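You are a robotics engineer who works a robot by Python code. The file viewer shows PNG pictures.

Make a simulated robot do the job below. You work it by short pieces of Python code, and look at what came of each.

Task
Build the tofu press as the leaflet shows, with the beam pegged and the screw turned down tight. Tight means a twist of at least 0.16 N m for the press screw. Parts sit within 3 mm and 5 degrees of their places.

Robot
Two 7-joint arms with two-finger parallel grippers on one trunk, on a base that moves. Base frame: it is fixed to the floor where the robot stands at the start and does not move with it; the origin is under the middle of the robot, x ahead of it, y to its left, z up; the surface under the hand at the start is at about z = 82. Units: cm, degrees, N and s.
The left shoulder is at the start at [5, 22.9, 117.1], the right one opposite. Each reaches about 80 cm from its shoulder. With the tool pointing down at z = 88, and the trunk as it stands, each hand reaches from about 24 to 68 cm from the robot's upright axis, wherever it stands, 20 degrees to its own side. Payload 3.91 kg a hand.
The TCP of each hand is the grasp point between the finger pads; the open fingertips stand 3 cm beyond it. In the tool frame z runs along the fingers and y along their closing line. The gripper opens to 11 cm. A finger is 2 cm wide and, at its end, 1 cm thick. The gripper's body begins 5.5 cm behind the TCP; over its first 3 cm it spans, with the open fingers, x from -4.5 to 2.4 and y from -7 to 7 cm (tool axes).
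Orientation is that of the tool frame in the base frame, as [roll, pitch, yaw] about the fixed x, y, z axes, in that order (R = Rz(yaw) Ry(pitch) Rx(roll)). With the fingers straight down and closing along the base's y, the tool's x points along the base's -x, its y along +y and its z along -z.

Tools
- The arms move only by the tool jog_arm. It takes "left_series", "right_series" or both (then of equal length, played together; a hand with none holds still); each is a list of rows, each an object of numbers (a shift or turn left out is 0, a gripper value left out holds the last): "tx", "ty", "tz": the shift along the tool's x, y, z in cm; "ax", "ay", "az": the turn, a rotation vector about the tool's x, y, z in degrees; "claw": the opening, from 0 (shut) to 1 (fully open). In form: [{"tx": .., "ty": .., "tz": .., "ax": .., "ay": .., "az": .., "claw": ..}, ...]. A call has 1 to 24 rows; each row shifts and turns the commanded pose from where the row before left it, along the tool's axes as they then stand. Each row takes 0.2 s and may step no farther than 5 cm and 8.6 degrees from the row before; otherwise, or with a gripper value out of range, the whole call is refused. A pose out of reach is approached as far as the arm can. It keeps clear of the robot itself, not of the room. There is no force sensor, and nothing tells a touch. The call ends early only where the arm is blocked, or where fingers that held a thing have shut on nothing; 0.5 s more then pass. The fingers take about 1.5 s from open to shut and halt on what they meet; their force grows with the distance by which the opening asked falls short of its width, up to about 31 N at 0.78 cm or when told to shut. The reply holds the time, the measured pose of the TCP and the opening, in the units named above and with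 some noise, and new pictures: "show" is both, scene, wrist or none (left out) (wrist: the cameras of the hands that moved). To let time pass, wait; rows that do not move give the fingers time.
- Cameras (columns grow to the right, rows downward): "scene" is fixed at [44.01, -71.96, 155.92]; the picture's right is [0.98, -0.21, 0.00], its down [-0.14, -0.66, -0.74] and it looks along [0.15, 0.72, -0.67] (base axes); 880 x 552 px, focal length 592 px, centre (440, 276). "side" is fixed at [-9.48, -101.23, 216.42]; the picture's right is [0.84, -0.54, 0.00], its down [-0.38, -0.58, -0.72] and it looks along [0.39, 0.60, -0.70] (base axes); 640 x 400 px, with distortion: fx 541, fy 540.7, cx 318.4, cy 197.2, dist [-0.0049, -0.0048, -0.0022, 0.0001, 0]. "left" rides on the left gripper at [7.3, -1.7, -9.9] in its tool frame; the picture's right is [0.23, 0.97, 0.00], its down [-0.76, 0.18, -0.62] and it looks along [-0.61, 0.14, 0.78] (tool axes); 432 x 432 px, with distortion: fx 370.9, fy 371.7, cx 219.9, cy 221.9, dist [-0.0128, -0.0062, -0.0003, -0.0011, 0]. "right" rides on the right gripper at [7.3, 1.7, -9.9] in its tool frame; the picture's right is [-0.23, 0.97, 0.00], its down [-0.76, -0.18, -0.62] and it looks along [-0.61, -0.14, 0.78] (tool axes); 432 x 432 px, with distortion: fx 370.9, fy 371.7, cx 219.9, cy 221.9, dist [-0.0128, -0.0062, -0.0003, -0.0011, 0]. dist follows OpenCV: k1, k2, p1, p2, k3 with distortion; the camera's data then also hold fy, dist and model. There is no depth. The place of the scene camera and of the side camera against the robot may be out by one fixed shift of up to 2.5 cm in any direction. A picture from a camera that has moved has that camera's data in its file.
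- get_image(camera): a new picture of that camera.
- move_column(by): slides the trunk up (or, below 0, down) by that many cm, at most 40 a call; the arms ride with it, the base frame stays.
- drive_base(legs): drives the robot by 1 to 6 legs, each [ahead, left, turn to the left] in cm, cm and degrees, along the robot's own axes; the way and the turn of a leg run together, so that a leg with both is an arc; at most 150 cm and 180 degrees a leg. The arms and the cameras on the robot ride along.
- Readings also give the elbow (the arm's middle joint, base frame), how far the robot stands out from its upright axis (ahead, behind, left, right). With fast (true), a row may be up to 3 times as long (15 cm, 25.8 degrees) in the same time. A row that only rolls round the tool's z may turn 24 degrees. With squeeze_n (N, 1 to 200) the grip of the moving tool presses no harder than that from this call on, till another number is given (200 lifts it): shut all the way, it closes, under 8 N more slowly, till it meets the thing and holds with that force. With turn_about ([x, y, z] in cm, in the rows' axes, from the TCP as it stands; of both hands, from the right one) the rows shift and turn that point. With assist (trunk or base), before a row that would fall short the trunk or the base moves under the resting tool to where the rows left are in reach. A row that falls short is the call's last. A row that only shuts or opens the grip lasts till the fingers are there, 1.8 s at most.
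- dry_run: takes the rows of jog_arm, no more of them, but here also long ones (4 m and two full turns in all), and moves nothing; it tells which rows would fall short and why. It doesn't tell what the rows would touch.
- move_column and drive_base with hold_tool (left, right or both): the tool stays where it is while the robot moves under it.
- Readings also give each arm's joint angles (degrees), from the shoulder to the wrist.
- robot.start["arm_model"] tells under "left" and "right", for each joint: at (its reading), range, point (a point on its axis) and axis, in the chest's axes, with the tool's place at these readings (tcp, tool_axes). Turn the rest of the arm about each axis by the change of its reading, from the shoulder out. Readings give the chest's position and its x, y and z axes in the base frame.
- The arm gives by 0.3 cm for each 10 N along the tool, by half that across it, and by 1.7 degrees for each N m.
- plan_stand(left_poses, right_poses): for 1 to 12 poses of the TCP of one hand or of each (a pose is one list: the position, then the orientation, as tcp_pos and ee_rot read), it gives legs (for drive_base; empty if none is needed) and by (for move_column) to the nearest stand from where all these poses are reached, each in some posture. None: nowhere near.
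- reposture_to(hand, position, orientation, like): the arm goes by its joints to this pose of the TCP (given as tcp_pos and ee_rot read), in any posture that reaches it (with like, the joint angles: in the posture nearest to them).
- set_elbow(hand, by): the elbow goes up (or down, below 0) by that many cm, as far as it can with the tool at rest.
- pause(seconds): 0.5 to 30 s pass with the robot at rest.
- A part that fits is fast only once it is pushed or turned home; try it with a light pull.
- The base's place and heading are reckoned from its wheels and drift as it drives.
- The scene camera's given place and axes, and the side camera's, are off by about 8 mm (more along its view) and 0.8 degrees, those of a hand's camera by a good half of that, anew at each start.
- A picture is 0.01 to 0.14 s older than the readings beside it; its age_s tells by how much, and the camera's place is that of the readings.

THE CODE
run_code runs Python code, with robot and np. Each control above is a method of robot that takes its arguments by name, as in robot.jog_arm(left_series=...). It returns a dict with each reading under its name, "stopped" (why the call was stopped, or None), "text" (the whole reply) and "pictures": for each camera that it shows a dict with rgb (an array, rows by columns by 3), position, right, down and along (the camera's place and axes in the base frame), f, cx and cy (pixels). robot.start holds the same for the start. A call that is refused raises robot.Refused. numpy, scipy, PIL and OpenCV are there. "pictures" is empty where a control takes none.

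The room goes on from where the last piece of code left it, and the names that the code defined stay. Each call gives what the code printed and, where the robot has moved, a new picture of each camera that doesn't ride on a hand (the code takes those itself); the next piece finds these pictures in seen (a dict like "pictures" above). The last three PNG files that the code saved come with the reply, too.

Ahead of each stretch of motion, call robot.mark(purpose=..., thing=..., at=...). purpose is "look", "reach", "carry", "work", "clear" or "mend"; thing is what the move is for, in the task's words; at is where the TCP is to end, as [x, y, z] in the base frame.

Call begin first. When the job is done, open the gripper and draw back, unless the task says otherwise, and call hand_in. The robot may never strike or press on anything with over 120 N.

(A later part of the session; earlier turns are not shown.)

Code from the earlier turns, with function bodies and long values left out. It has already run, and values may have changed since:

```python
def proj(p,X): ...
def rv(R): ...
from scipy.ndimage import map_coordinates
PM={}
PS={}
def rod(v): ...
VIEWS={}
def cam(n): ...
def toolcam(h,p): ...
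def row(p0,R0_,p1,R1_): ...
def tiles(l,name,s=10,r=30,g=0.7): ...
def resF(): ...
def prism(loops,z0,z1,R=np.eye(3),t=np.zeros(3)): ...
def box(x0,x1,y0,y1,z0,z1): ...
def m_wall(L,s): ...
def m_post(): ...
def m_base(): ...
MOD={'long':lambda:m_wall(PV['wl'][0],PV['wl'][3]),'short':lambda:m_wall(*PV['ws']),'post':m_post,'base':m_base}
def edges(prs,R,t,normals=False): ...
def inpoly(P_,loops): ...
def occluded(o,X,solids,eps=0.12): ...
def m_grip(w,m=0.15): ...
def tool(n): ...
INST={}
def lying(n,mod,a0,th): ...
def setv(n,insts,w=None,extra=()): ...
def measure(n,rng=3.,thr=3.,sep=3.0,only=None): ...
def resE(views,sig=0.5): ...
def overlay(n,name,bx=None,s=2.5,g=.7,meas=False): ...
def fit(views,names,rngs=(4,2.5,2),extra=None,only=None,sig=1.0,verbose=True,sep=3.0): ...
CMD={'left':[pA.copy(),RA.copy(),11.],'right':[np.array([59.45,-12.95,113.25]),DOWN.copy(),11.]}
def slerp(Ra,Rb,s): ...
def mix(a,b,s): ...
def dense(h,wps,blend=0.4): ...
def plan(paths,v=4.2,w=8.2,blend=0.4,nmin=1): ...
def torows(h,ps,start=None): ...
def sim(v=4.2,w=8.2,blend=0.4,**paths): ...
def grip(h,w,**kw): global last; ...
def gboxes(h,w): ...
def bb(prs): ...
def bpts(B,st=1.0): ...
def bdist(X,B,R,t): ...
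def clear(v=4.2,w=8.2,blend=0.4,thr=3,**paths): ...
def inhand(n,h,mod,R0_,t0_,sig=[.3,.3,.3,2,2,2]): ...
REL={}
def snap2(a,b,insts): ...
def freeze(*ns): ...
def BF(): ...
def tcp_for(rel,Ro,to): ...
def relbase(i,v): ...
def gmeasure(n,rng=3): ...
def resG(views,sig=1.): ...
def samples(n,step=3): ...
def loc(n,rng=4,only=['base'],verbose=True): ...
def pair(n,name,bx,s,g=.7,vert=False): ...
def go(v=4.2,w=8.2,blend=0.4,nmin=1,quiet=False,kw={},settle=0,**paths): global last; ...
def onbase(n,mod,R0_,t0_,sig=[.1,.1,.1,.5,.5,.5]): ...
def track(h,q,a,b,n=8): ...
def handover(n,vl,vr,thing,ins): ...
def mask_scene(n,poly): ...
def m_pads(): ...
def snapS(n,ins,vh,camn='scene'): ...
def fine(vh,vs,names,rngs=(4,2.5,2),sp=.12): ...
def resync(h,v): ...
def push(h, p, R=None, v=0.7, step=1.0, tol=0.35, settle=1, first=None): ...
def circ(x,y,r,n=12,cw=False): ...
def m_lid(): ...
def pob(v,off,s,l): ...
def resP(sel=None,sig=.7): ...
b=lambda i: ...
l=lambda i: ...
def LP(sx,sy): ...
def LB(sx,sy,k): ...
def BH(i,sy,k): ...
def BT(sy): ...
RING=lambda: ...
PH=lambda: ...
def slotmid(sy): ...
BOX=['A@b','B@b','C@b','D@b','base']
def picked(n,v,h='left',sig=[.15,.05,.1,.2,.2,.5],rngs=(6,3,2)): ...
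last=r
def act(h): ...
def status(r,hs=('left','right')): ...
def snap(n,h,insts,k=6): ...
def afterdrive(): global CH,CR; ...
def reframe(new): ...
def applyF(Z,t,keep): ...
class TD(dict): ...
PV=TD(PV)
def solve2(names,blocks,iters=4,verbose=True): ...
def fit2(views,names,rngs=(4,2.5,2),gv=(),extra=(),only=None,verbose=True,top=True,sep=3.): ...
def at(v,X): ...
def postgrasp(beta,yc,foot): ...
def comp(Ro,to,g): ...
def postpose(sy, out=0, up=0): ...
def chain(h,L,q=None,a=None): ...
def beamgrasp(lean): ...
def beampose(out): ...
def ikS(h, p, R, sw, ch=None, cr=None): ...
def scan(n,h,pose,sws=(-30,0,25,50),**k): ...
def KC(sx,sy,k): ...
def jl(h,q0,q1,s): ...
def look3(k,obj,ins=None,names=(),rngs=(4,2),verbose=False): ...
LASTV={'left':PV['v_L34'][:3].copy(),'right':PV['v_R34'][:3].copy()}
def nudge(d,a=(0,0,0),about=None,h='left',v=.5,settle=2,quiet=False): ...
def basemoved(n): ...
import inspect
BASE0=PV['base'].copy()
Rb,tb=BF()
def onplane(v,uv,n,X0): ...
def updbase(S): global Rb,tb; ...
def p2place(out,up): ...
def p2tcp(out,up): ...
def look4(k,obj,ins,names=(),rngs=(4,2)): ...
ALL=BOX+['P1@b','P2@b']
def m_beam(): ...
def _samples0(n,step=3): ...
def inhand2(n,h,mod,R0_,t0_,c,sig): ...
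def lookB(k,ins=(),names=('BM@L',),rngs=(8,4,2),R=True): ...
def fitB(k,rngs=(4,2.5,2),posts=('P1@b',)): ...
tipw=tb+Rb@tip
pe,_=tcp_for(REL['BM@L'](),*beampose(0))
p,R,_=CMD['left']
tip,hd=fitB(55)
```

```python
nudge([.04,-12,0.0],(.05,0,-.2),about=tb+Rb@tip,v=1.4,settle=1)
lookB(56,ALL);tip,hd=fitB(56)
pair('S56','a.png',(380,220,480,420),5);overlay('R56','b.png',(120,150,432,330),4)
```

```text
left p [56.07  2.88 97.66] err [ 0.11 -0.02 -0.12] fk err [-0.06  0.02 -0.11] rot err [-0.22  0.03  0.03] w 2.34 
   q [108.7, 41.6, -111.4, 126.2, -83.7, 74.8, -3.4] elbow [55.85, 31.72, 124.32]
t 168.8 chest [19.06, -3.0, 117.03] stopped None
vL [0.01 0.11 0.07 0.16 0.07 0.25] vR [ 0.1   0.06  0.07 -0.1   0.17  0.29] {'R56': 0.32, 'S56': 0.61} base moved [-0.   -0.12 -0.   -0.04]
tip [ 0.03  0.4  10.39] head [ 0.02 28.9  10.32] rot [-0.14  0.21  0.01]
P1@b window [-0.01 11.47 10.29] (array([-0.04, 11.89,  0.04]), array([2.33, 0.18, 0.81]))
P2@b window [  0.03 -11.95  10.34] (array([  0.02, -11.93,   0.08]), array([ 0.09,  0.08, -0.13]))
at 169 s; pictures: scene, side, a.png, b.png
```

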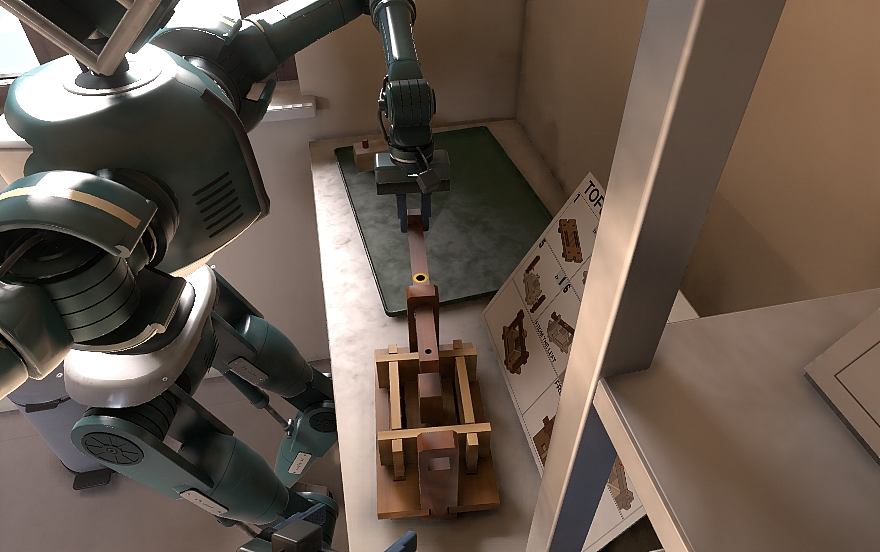

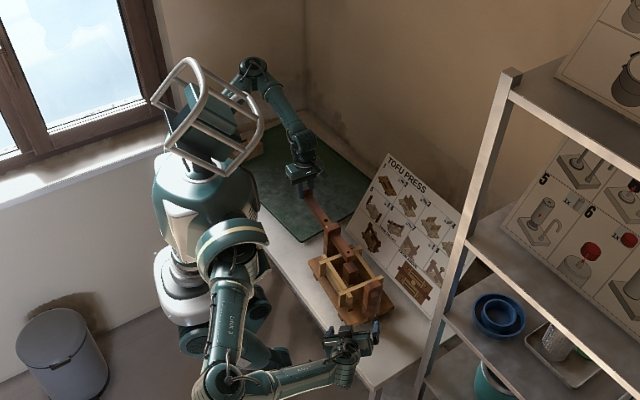

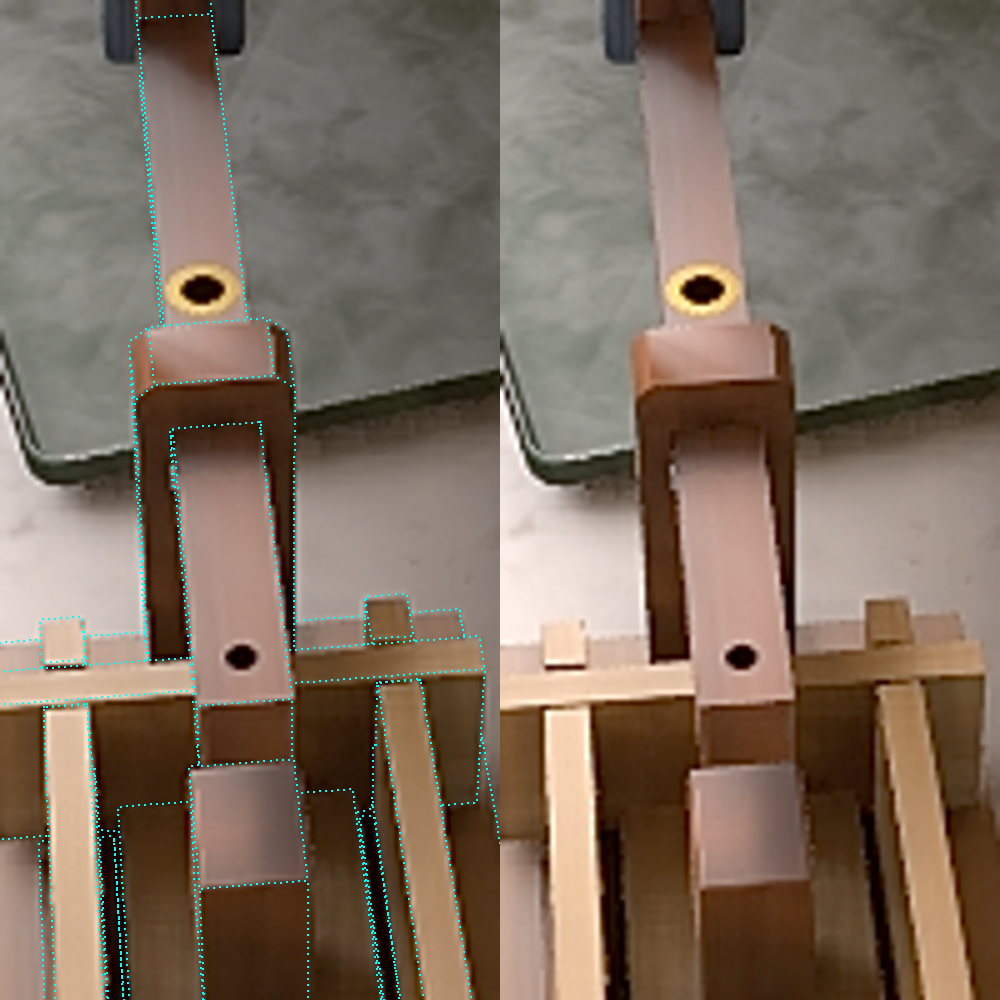

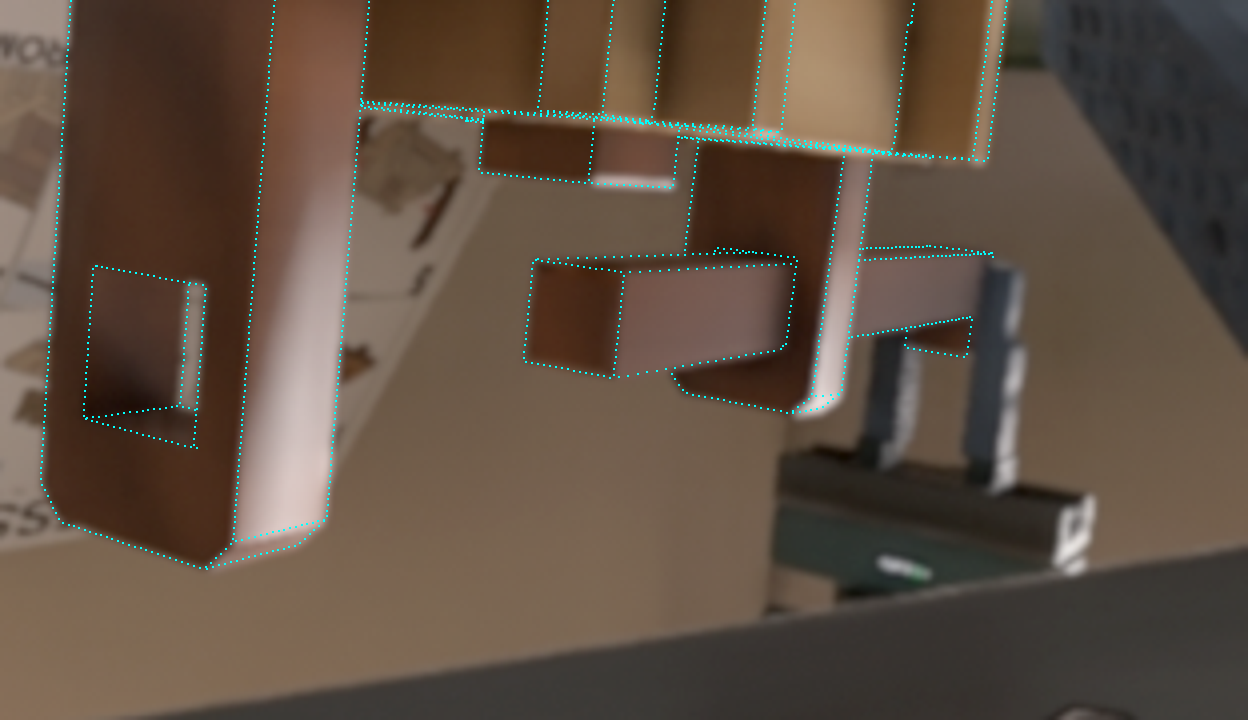

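```python
print(updbase('S56'));PM['v_R50']=PV['v_R50'].copy();PS['P1@b']=np.array([.1,.15,.05,3,1,1]);PS['P2@b']=np.array([.1,.3,.05,3,1,1])
tip,hd=fitB(56,posts=('P1@b','P2@b'))
pair('R56','a.png',(240,200,330,260),11,vert=True);pair('S56','b.png',(405,335,455,385),13);pair('R56','c.png',(130,205,185,275),11,g=.5)
```

```text
Traceback (most recent call last):
  File "code116", line 1, in <module>
    print(updbase('S56'));PM['v_R50']=PV['v_R50'].copy();PS['P1@b']=np.array([.1,.15,.05,3,1,1]);PS['P2@b']=np.array([.1,.3,.05,3,1,1])
          ~~~~~~~^^^^^^^
  File "code86", line 4, in updbase
    for c in LASTV: LASTV[c]=LASTV[c]+np.r_[d[:2],0]
                             ~~~~~~~~^~~~~~~~~~~~~~~
ValueError: operands could not be broadcast together with shapes (6,) (3,)
at 169 s; pictures: none, as the robot has not moved
```

```python
def updbase(S):
    global Rb,tb
    d=basemoved(S);PV['base']=PV['base']+d;PM['base']=PV['base'].copy();Rb,tb=BF();return d
print(PV['base'],basemoved('S56'),LASTV)
LASTV['left']=np.array([.02,.12,0]);LASTV['right']=np.array([.06,-.1,.04])
PS['P1@b']=np.array([.1,.15,.05,3,1,1]);PS['P2@b']=np.array([.1,.3,.05,3,1,1])
tip,hd=fitB(56,posts=('P1@b','P2@b'))
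pair('R56','a.png',(240,200,330,260),11,vert=True);pair('S56','b.png',(405,335,455,385),13);pair('R56','c.png',(130,205,185,275),11,g=.5)
```

```text
[ 52.32 -26.96  85.15  -6.83] [-0. -0. -0. -0.] {'left': array([ 0.03, -0.06,  0.06]), 'right': array([ 0.02, -0.17,  0.  ]), 'LB': array([0.01, 0.11, 0.07, 0.16, 0.07, 0.25])}
vL [0.   0.09 0.09 0.15 0.05 0.36] vR [ 0.09 -0.08  0.08 -0.06  0.21  0.31] {'R56': 0.32, 'S56': 0.27} base moved [-0. -0. -0. -0.]
tip [ 0.06  0.49 10.41] head [-0.03 28.99 10.34] rot [-0.14  0.18  0.17]
P1@b window [-0.01 11.52 10.31] (array([-0.05, 11.96,  0.06]), array([2.44, 0.23, 0.92]))
P2@b window [  0.03 -11.97  10.33] (array([  0.01, -11.95,   0.07]), array([0.11, 0.13, 0.04]))
at 169 s; pictures: a.png, b.png, c.png
```

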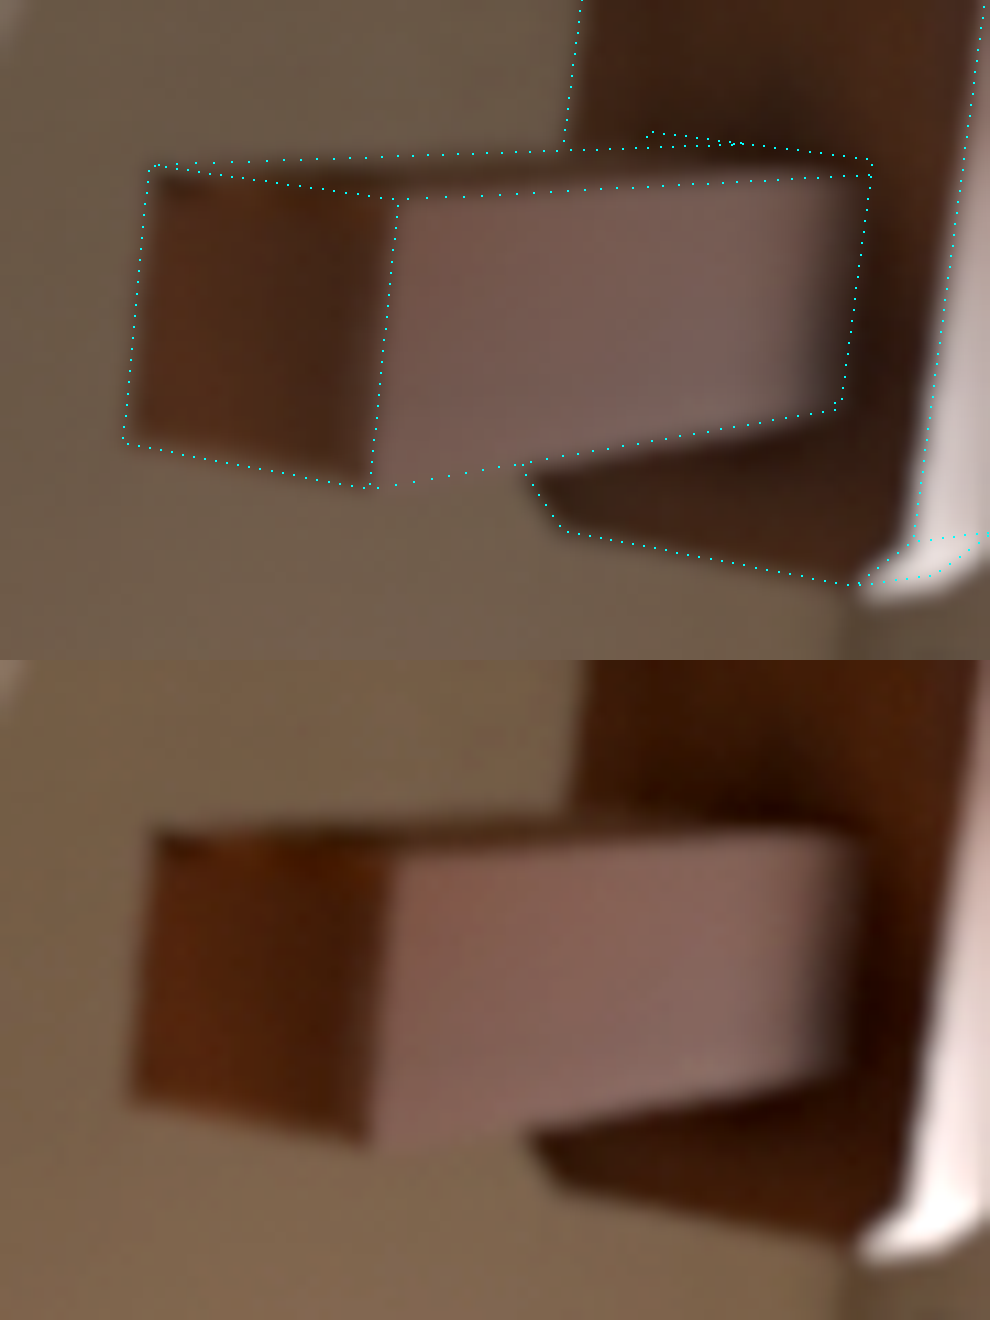

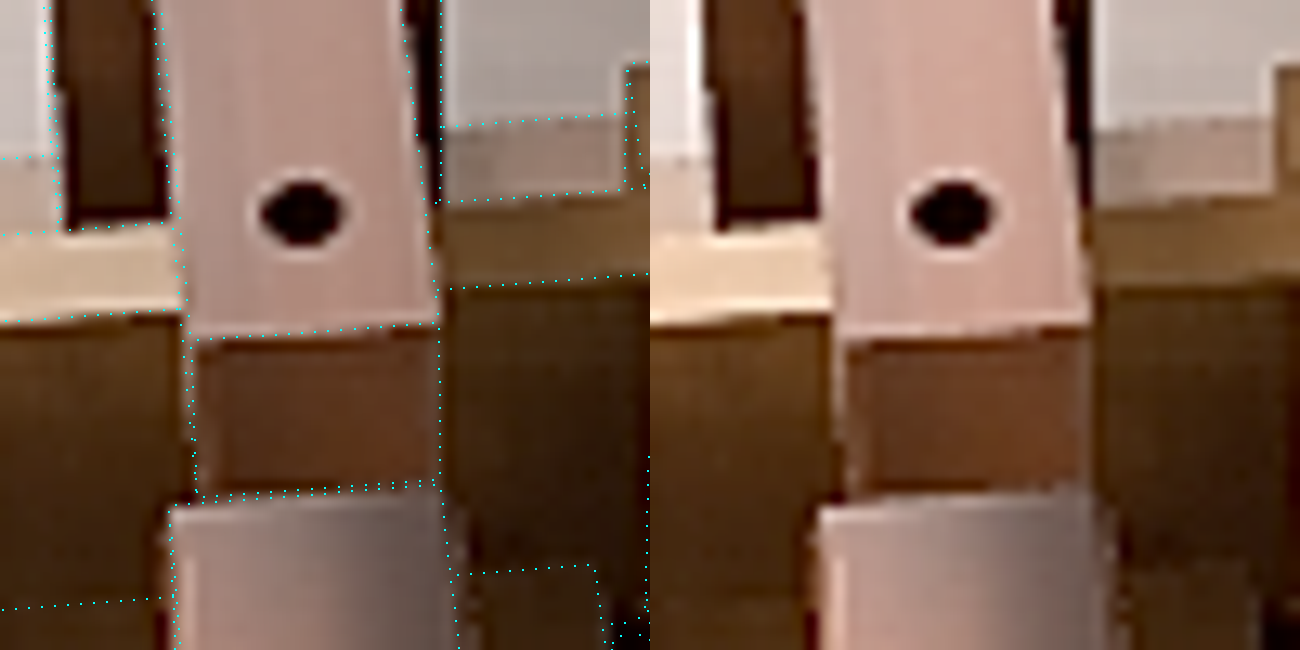

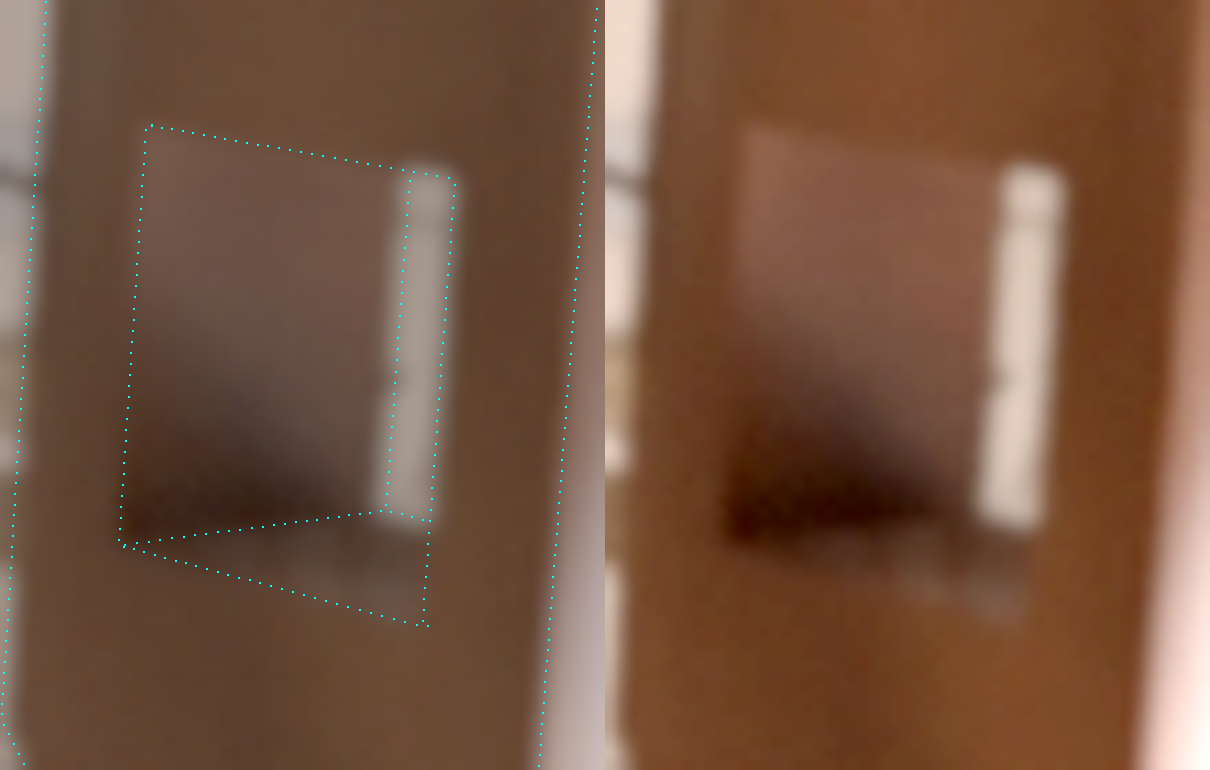

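```python
def quickbase(k):
    snap(k,'scene',BOX,4);VIEWS[k]['extra']=[(m_grip(last['left_width']),CMD['left'][1],CMD['left'][0])]+[(MOD[INST[i][0]](),*INST[i][1](None)) for i in('P1@b','P2@b')]
    return basemoved(k)
win=tb+Rb@[0,11.5,10.3]
for i,(d,a) in enumerate([([-.01,-3.5,-.06],(.2,-.1,-.1)),([0,-3.5,0],(0,0,0)),([0,-3.7,0],(0,0,0))]):
    nudge(d,a,about=win,v=1.4,settle=0 if i<2 else 2,quiet=i<2)
    b=quickbase('Q');print(b)
    if abs(b[1])>.4: break
lookB(57,ALL);print(updbase('S57'));tip,hd=fitB(57,posts=('P1@b','P2@b'))
pair('S57','a.png',(395,380,475,490),8);pair('R57','b.png',(120,190,260,295),7,vert=True)
```

```text
[ 0.1  -0.01  0.   -0.24]
[ 0.1   0.01  0.   -0.21]
left p [54.81 -7.94 97.59] err [ 0.1  -0.2  -0.19] fk err [-0.06 -0.16 -0.02] rot err [-0.2   0.13  0.03] w 2.34 
   q [105.9, 20.1, -106.9, 113.5, -80.5, 74.0, 5.1] elbow [58.59, 20.84, 124.87]
t 172.5 chest [19.06, -3.02, 117.0] stopped None
[ 0.1   0.02  0.   -0.25]
[ 0.09  0.02  0.   -0.22]
vL [-0.02  0.01  0.21  0.13  0.05  0.57] vR [-0.04 -0.24  0.14  0.03  0.34  0.27] {'R57': 0.5, 'S57': 0.4} base moved [-0.  0.  0. -0.]
tip [  0.03 -10.53  10.47] head [-0.16 17.97 10.5 ] rot [0.05 0.03 0.39]
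P1@b window [ 0.29 11.51 10.33] (array([ 0.21, 11.8 ,  0.08]), array([1.61, 0.41, 1.83]))
P2@b window [ -0.09 -11.93  10.33] (array([ -0.01, -11.76,   0.07]), array([ 0.93, -0.45,  3.07]))
at 173 s; pictures: scene, side, a.png, b.png
```

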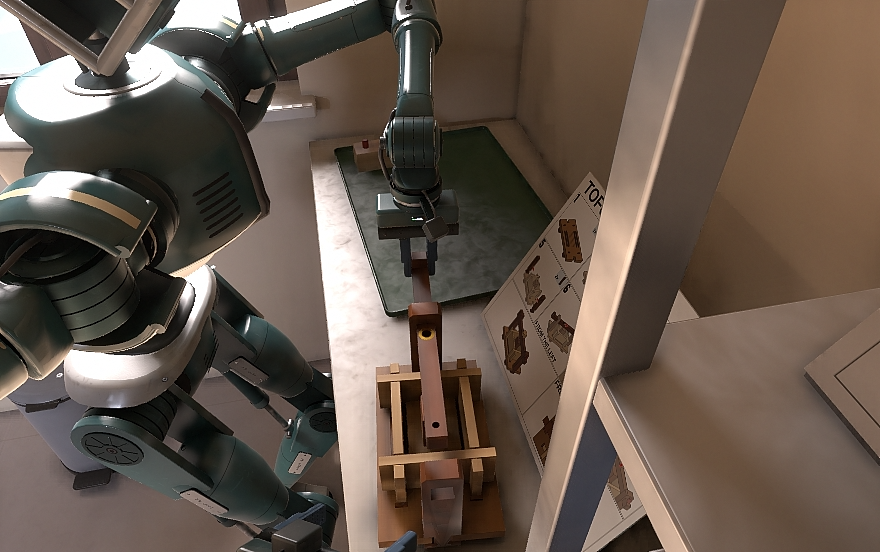

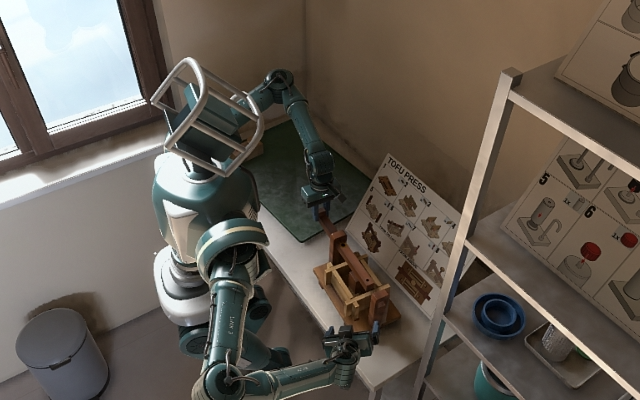

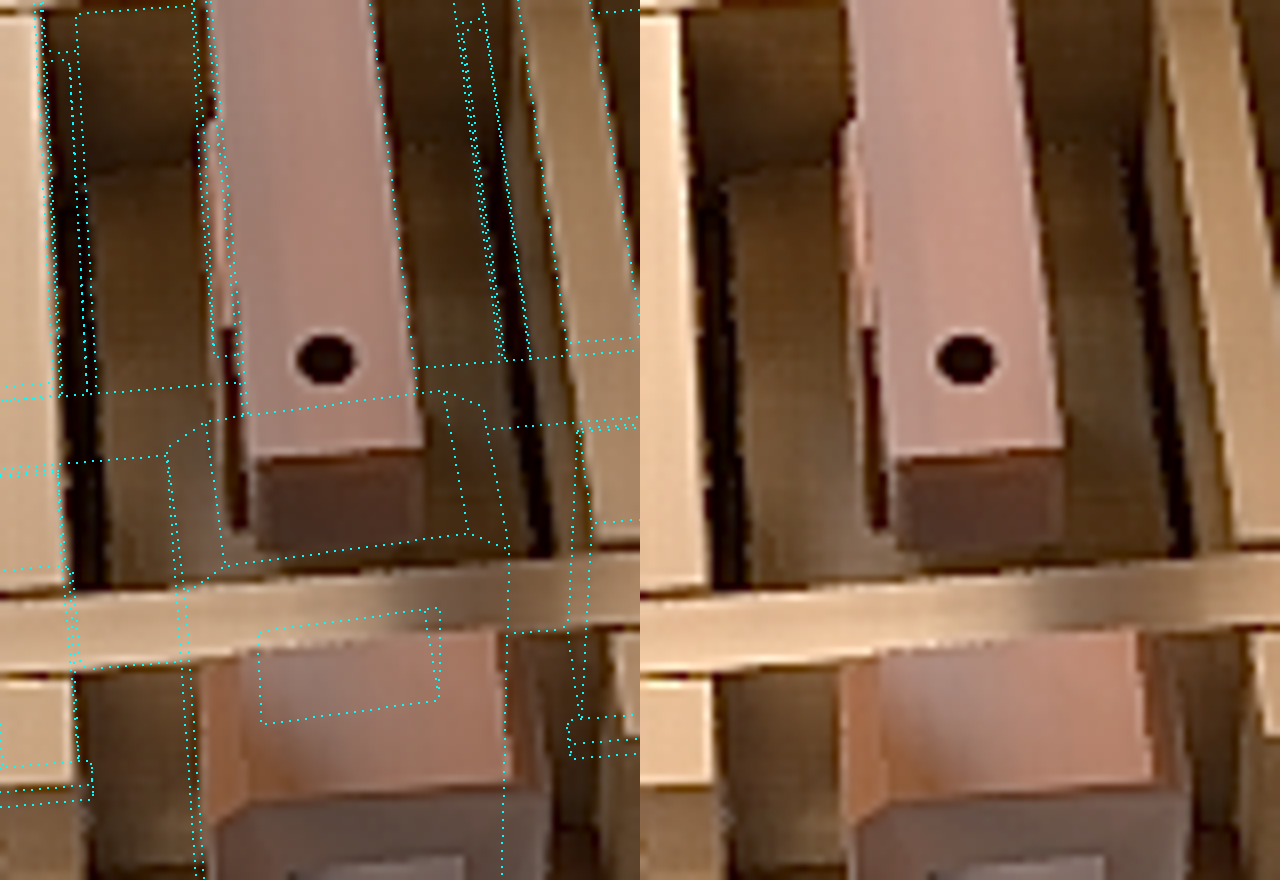

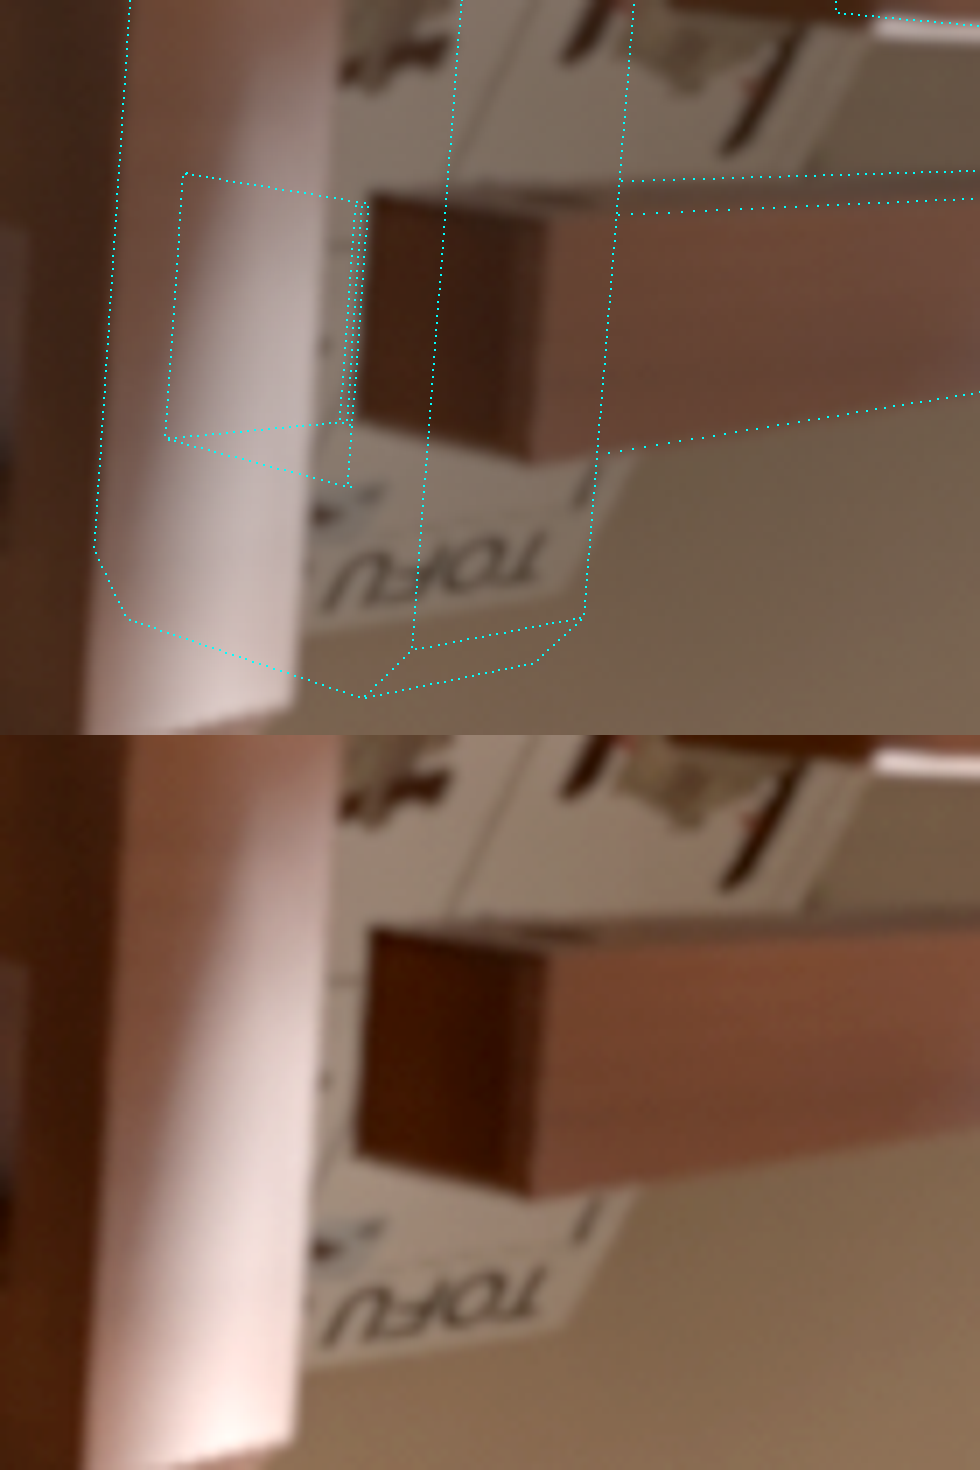

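```python
def findbase(S,ys=np.arange(-5,5.01,.25)):
    # wide search of the base along its own length, by edge strength
    b0=PV['base'].copy();R0b=rod([0,0,b0[3]]);img=VIEWS[S]['p']['rgb'].astype(float);sc=[]
    ins=VIEWS[S]['insts'];VIEWS[S]['insts']=BOX;a,uv,d=_samples0(S,3);VIEWS[S]['insts']=ins;nr=np.c_[-d[:,1],d[:,0]];c=cam(S)
    f=lambda Q:np.stack([map_coordinates(img[...,ch],[Q[:,1],Q[:,0]],order=1,mode='nearest') for ch in range(3)],-1)
    for y in ys:
        u=proj(c,a[:,3:6]+R0b@[0,y,0]);sc.append(np.minimum(np.linalg.norm(f(u+nr*1.2)-f(u-nr*1.2),axis=1),60).mean())
    y=ys[int(np.argmax(sc))];PV['base'][:3]=b0[:3]+R0b@[0,y,0];d=basemoved(S)+PV['base']-b0;PV['base']=b0;return d
def updbase(S):
    global Rb,tb
    d=findbase(S);PV['base']=PV['base']+d;PM['base']=PV['base'].copy();Rb,tb=BF();return d
PV['P1@b']=np.array([-.06,.03,0,1.2,0,.3]);PV['P2@b']=np.array([.03,0,0,.57,-.08,0]);PV['v_R57']=PV['v_R56'].copy();LASTV['LB']=PV['v_L56'].copy()
print(updbase('S57'),updbase('S57'),PV['base'],'from start',PV['base']-BASE0)
tip,hd=fitB(57,rngs=(6,4,2.5,2),posts=('P1@b','P2@b'))
pair('S57','a.png',(360,280,520,552),3.5);overlay('R57','b.png',s=2.3)
print(CMD['right'],last['right_joint angles'],Rb.T@(CMD['right'][0]-tb),Rb.T@CMD['right'][1])
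```

```text
[-0.41 -3.48 -0.    0.07] [ 0.  0. -0.  0.] [ 52.   -30.43  85.15  -6.97] from start [-0.34 -4.04 -0.   -0.09]
vL [0.02 0.1  0.11 0.15 0.04 0.45] vR [ 0.1  -0.11  0.04 -0.05  0.2   0.33] {'R57': 0.34, 'S57': 0.26} base moved [-0. -0. -0. -0.]
tip [-0.01 -6.92 10.36] head [-0.11 21.58 10.4 ] rot [0.08 0.01 0.2 ]
P1@b window [-0.05 11.54 10.32] (array([-0.06, 11.98,  0.08]), array([2.42, 0.06, 0.94]))
P2@b window [  0.04 -11.99  10.35] (array([  0.01, -11.97,   0.09]), array([ 0.11,  0.16, -0.27]))
[array([ 40.02, -44.76,  92.94]), array([[-0.15, -0.77,  0.62],
       [-0.59,  0.57,  0.57],
       [-0.79, -0.28, -0.54]]), np.float64(11.0)] [89.7, 115.2, -118.9, 120.7, -37.6, 41.0, 69.0] [-10.15 -15.69   7.78] [[-0.07 -0.83  0.55]
 [-0.61  0.47  0.64]
 [-0.79 -0.28 -0.54]]
at 173 s; pictures: a.png, b.png
```

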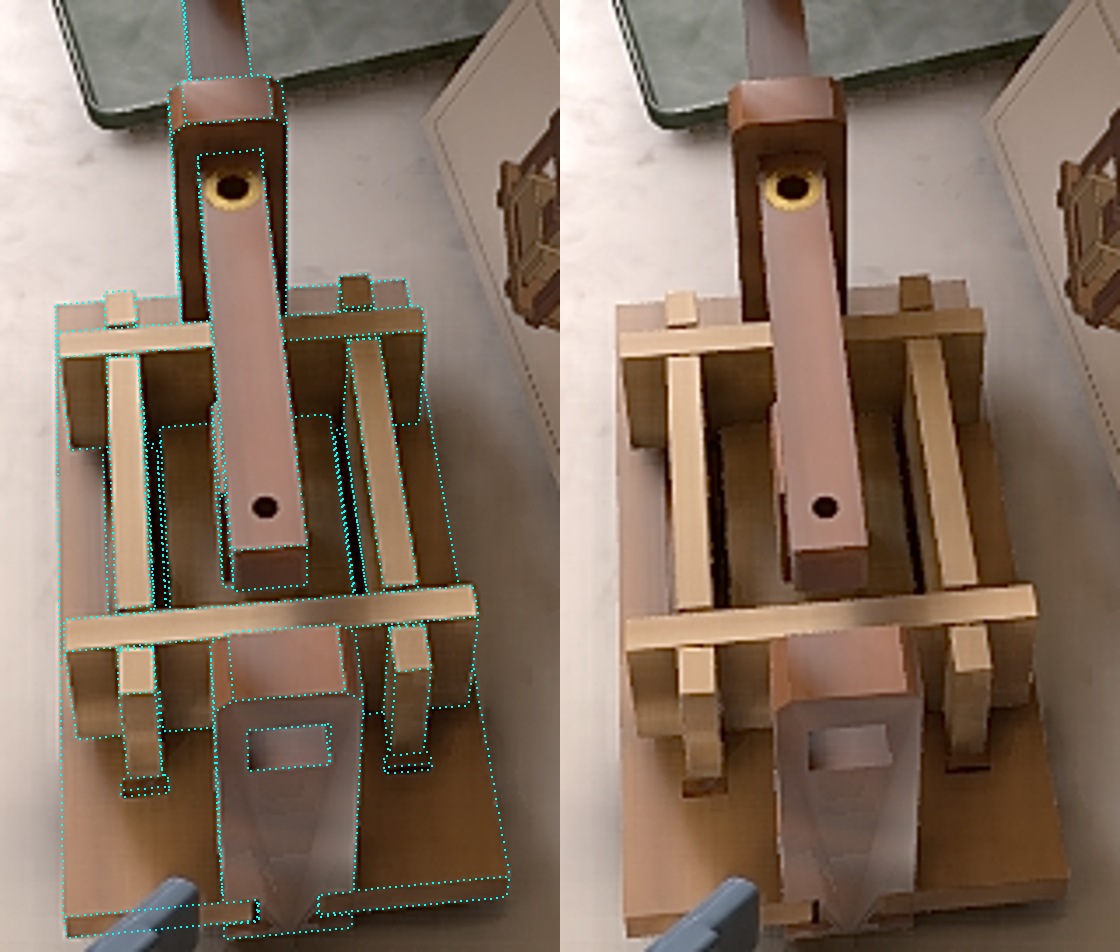

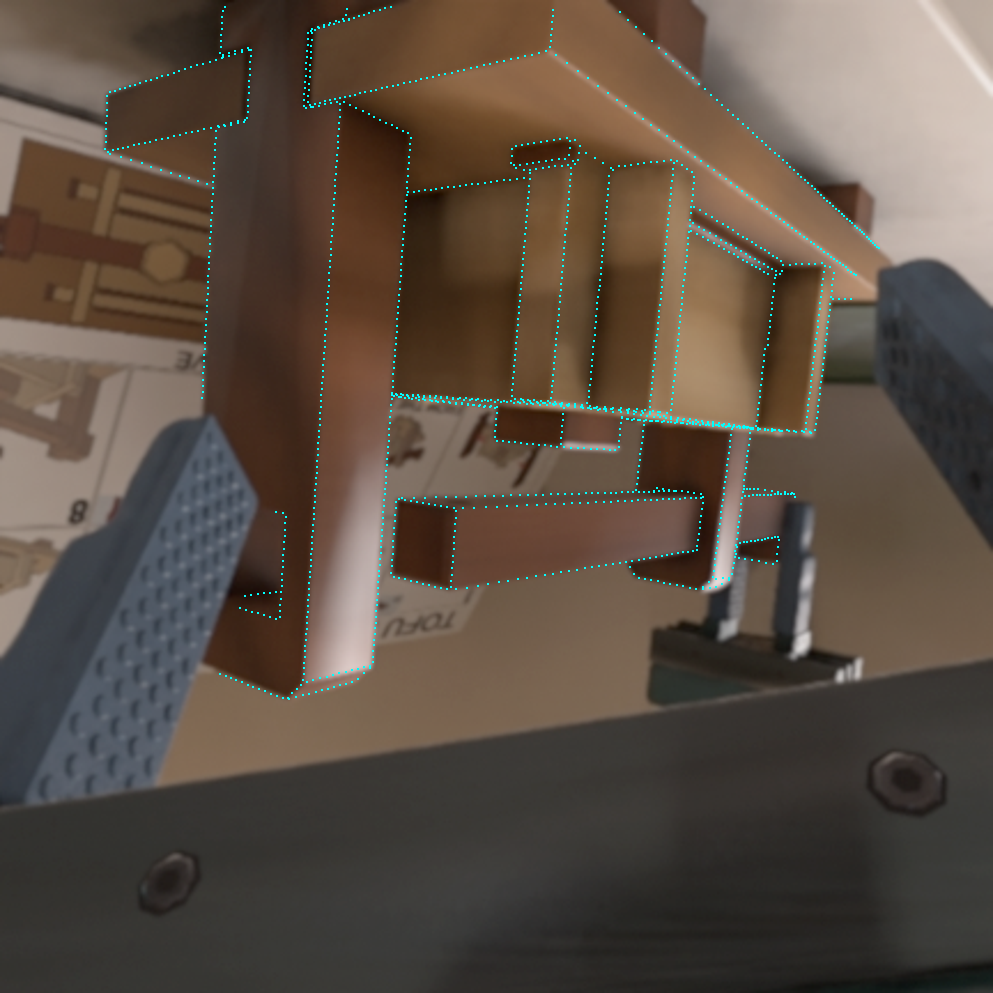

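```python
pr,Rr,_=CMD['right'];Rt,pt=tool('R57');print(pt-pr,np.degrees(rv(Rt@Rr.T)))
corner=Rt@[-1,-5.5,3];offR=pt-pr
def brace(yb,xb=-.3,zb=6.2): return tb+Rb@[xb,yb,zb]-corner-offR
pb=brace(-13.5);print(pb,Rb.T@(pb-pr))
sim(right=[(pb,Rr),(pb+Rb@[0,3.8,0],Rr)]);clear(right=[(pb,Rr)],thr=5)
# beam's tip against the finger at the end of the slide
X=bpts(gboxes('right',11))@Rt.T+brace(-13.1)+offR;print(bdist(X,bb(MOD['beam']()),*beampose(-.5)))
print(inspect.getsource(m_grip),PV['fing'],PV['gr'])
```

```text
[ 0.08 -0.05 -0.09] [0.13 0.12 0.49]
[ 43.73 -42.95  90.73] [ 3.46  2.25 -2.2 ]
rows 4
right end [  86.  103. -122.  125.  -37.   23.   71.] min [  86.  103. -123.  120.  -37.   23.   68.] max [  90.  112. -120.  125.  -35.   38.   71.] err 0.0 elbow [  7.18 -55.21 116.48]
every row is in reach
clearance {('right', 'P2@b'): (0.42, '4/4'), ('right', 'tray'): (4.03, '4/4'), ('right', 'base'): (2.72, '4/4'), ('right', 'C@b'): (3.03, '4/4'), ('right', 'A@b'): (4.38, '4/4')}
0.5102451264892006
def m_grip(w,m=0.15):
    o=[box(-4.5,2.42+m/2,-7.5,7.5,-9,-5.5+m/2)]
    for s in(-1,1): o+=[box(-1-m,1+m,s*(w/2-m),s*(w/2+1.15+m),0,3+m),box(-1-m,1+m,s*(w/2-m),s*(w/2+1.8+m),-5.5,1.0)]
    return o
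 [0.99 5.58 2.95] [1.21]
at 173 s; pictures: scene, side
```

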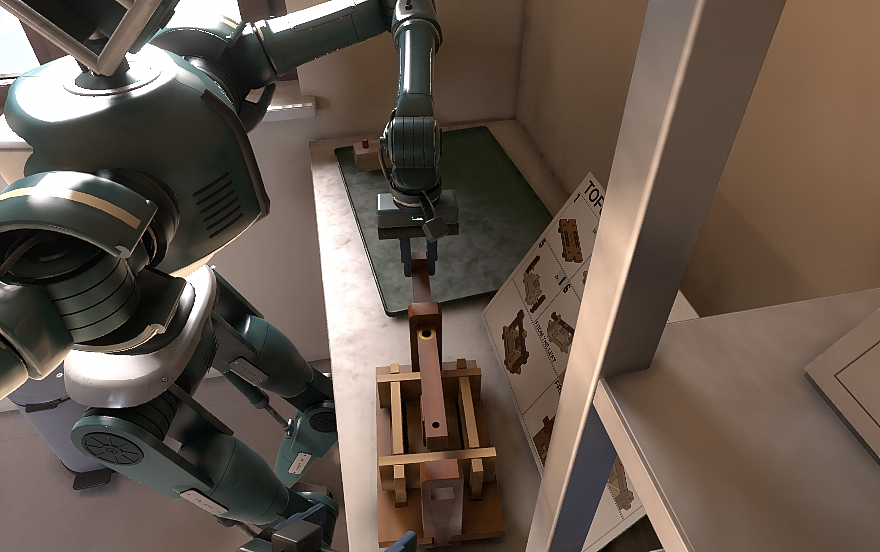

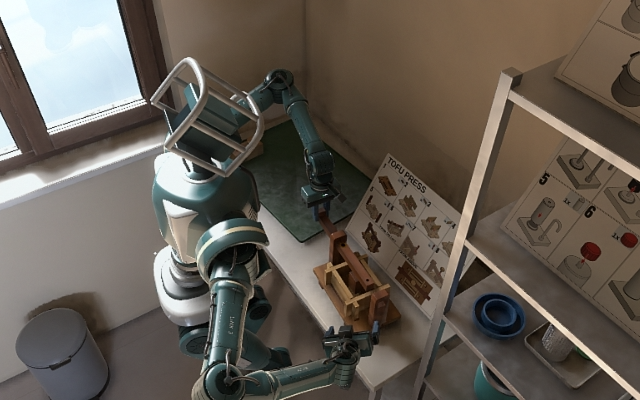

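```python
pb=brace(-13.5,-.2,5.8);pb2=brace(-11.8,-.2,5.8)
robot.mark(purpose='mend',thing='steady the right post and push the press back',at=(pb+Rb@[0,3.6,0]).tolist())
eL0=act('left')-CMD['left'][0]
go(right=[(pb+Rb@[0,-.3,0],Rr),(pb2,Rr)],v=1.0,settle=1)
def lookB(k,ins=(),names=('BM@L',)):
    L,Rn,S=f'L{k}',f'R{k}',f'S{k}';ins=list(ins)+['BM@L']
    snap2(L,Rn,ins);snap(S,'scene',ins,10);VIEWS[S]['other']=lambda:tool(L);VIEWS[S]['extra']=[(m_grip(last['left_width']),*tool(L)),(m_grip(last['right_width']),*tool(Rn))]
    PV['v_'+Rn]=PV['v_R57'].copy();PM['v_'+Rn]=PV['v_R57'].copy()
    return L,Rn,S
lookB(58,ALL);print(updbase('S58'),PV['base']-BASE0,'left gave',act('left')-CMD['left'][0]-eL0)
overlay('R58','b.png',s=2.3);pair('S58','a.png',(360,280,520,552),3.5)
```

```text
right p [ 44.02 -41.4   90.45] err [-0.02 -0.13  0.12] fk err [ 0.03 -0.1   0.07] rot err [ 0.27 -0.03 -0.08] w 10.94 
   q [90.0, 104.3, -125.2, 121.5, -35.0, 27.7, 68.3] elbow [6.63, -54.96, 116.16]
t 174.5 chest [19.06, -3.05, 117.0] stopped None
[ 0.09  0.87 -0.    0.12] [-0.25 -3.17 -0.    0.03] left gave [0.06 0.02 0.  ]
at 175 s; pictures: scene, side, b.png, a.png
```

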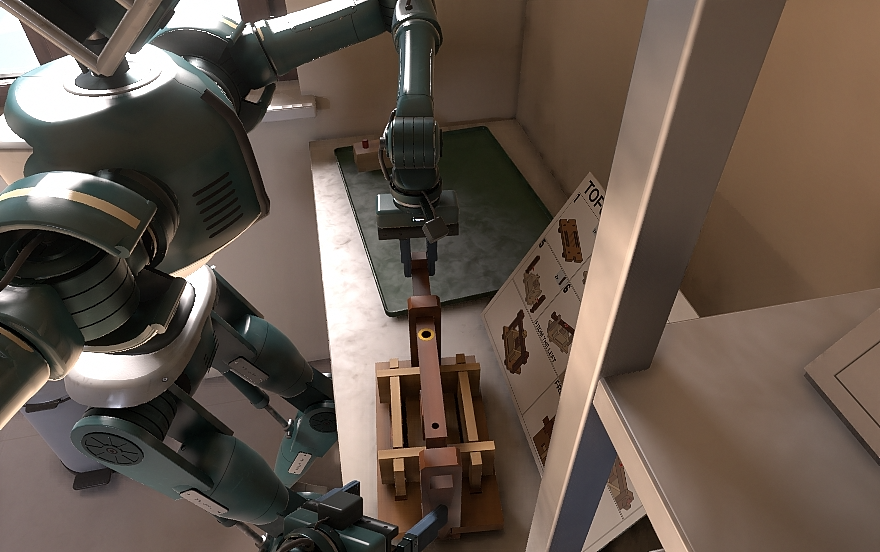

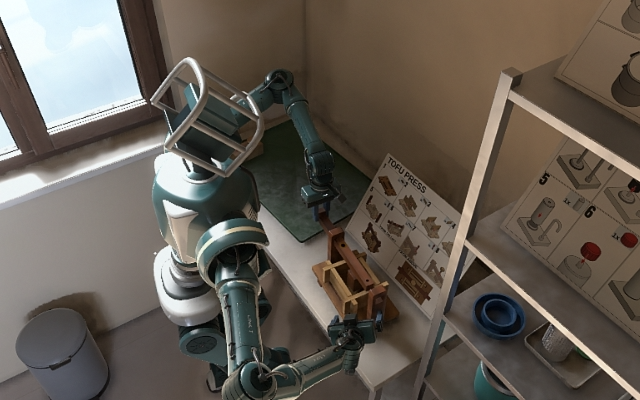

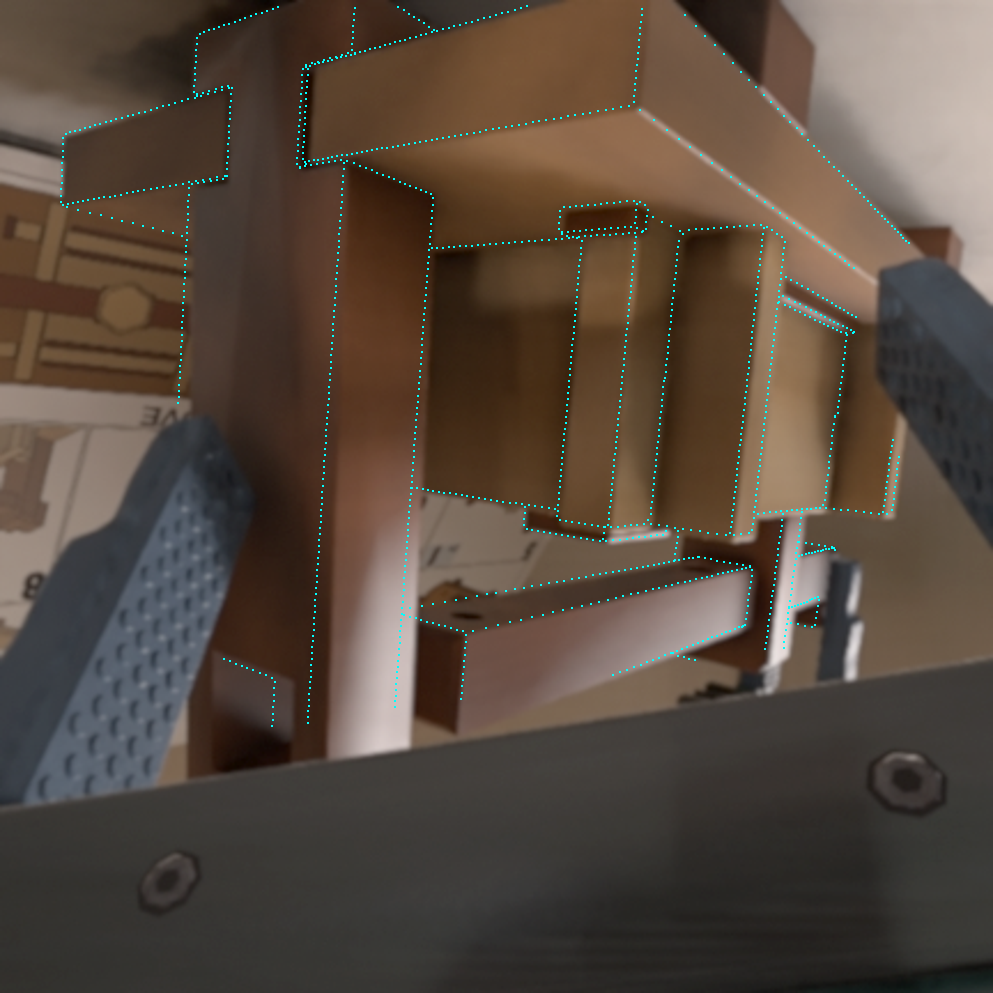

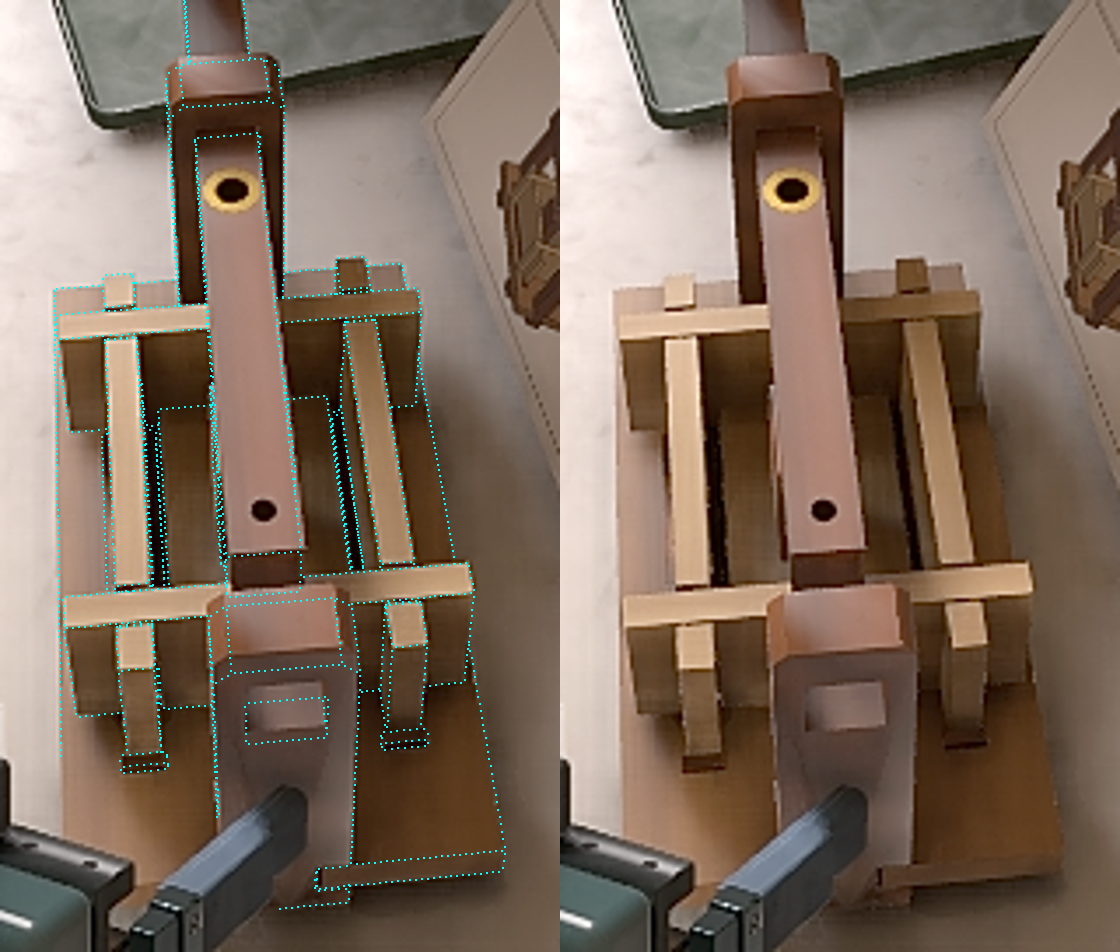

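```python
def m_grip(w,m=0.15):
    o=[box(-4.5,2.3,-7.5,7.5,-9,-5.55)]
    for s in(-1,1): o+=[box(-1-m,1+m,s*(w/2-m),s*(w/2+1.15+m),0,3+m),box(-1-m,1+m,s*(w/2-m),s*(w/2+1.8+m),-5.5,1.0)]
    return o
PV['P2@b'][3]-=2.4
tip,hd=fitB(58,rngs=(6,4,2.5,2),posts=('P1@b','P2@b'));overlay('R58','b.png',(60,180,432,360),s=3.6)
```

```text
vL [-0.05  0.12  0.04  0.03 -0.14  0.53] vR [ 0.22 -0.09 -0.04 -0.09  0.13  0.32] {'R58': 0.35, 'S58': 0.25} base moved [ 0.  0. -0.  0.]
tip [-0.06 -7.8  10.18] head [-0.07 20.7  10.28] rot [ 0.21 -0.05  0.03]
P1@b window [-0.04 11.96 10.26] (array([-0.06, 12.  ,  0.  ]), array([0.22, 0.1 , 1.08]))
P2@b window [  0.05 -11.54  10.32] (array([  0.03, -11.94,   0.07]), array([-2.24,  0.09, -0.49]))
at 175 s; pictures: b.png
```

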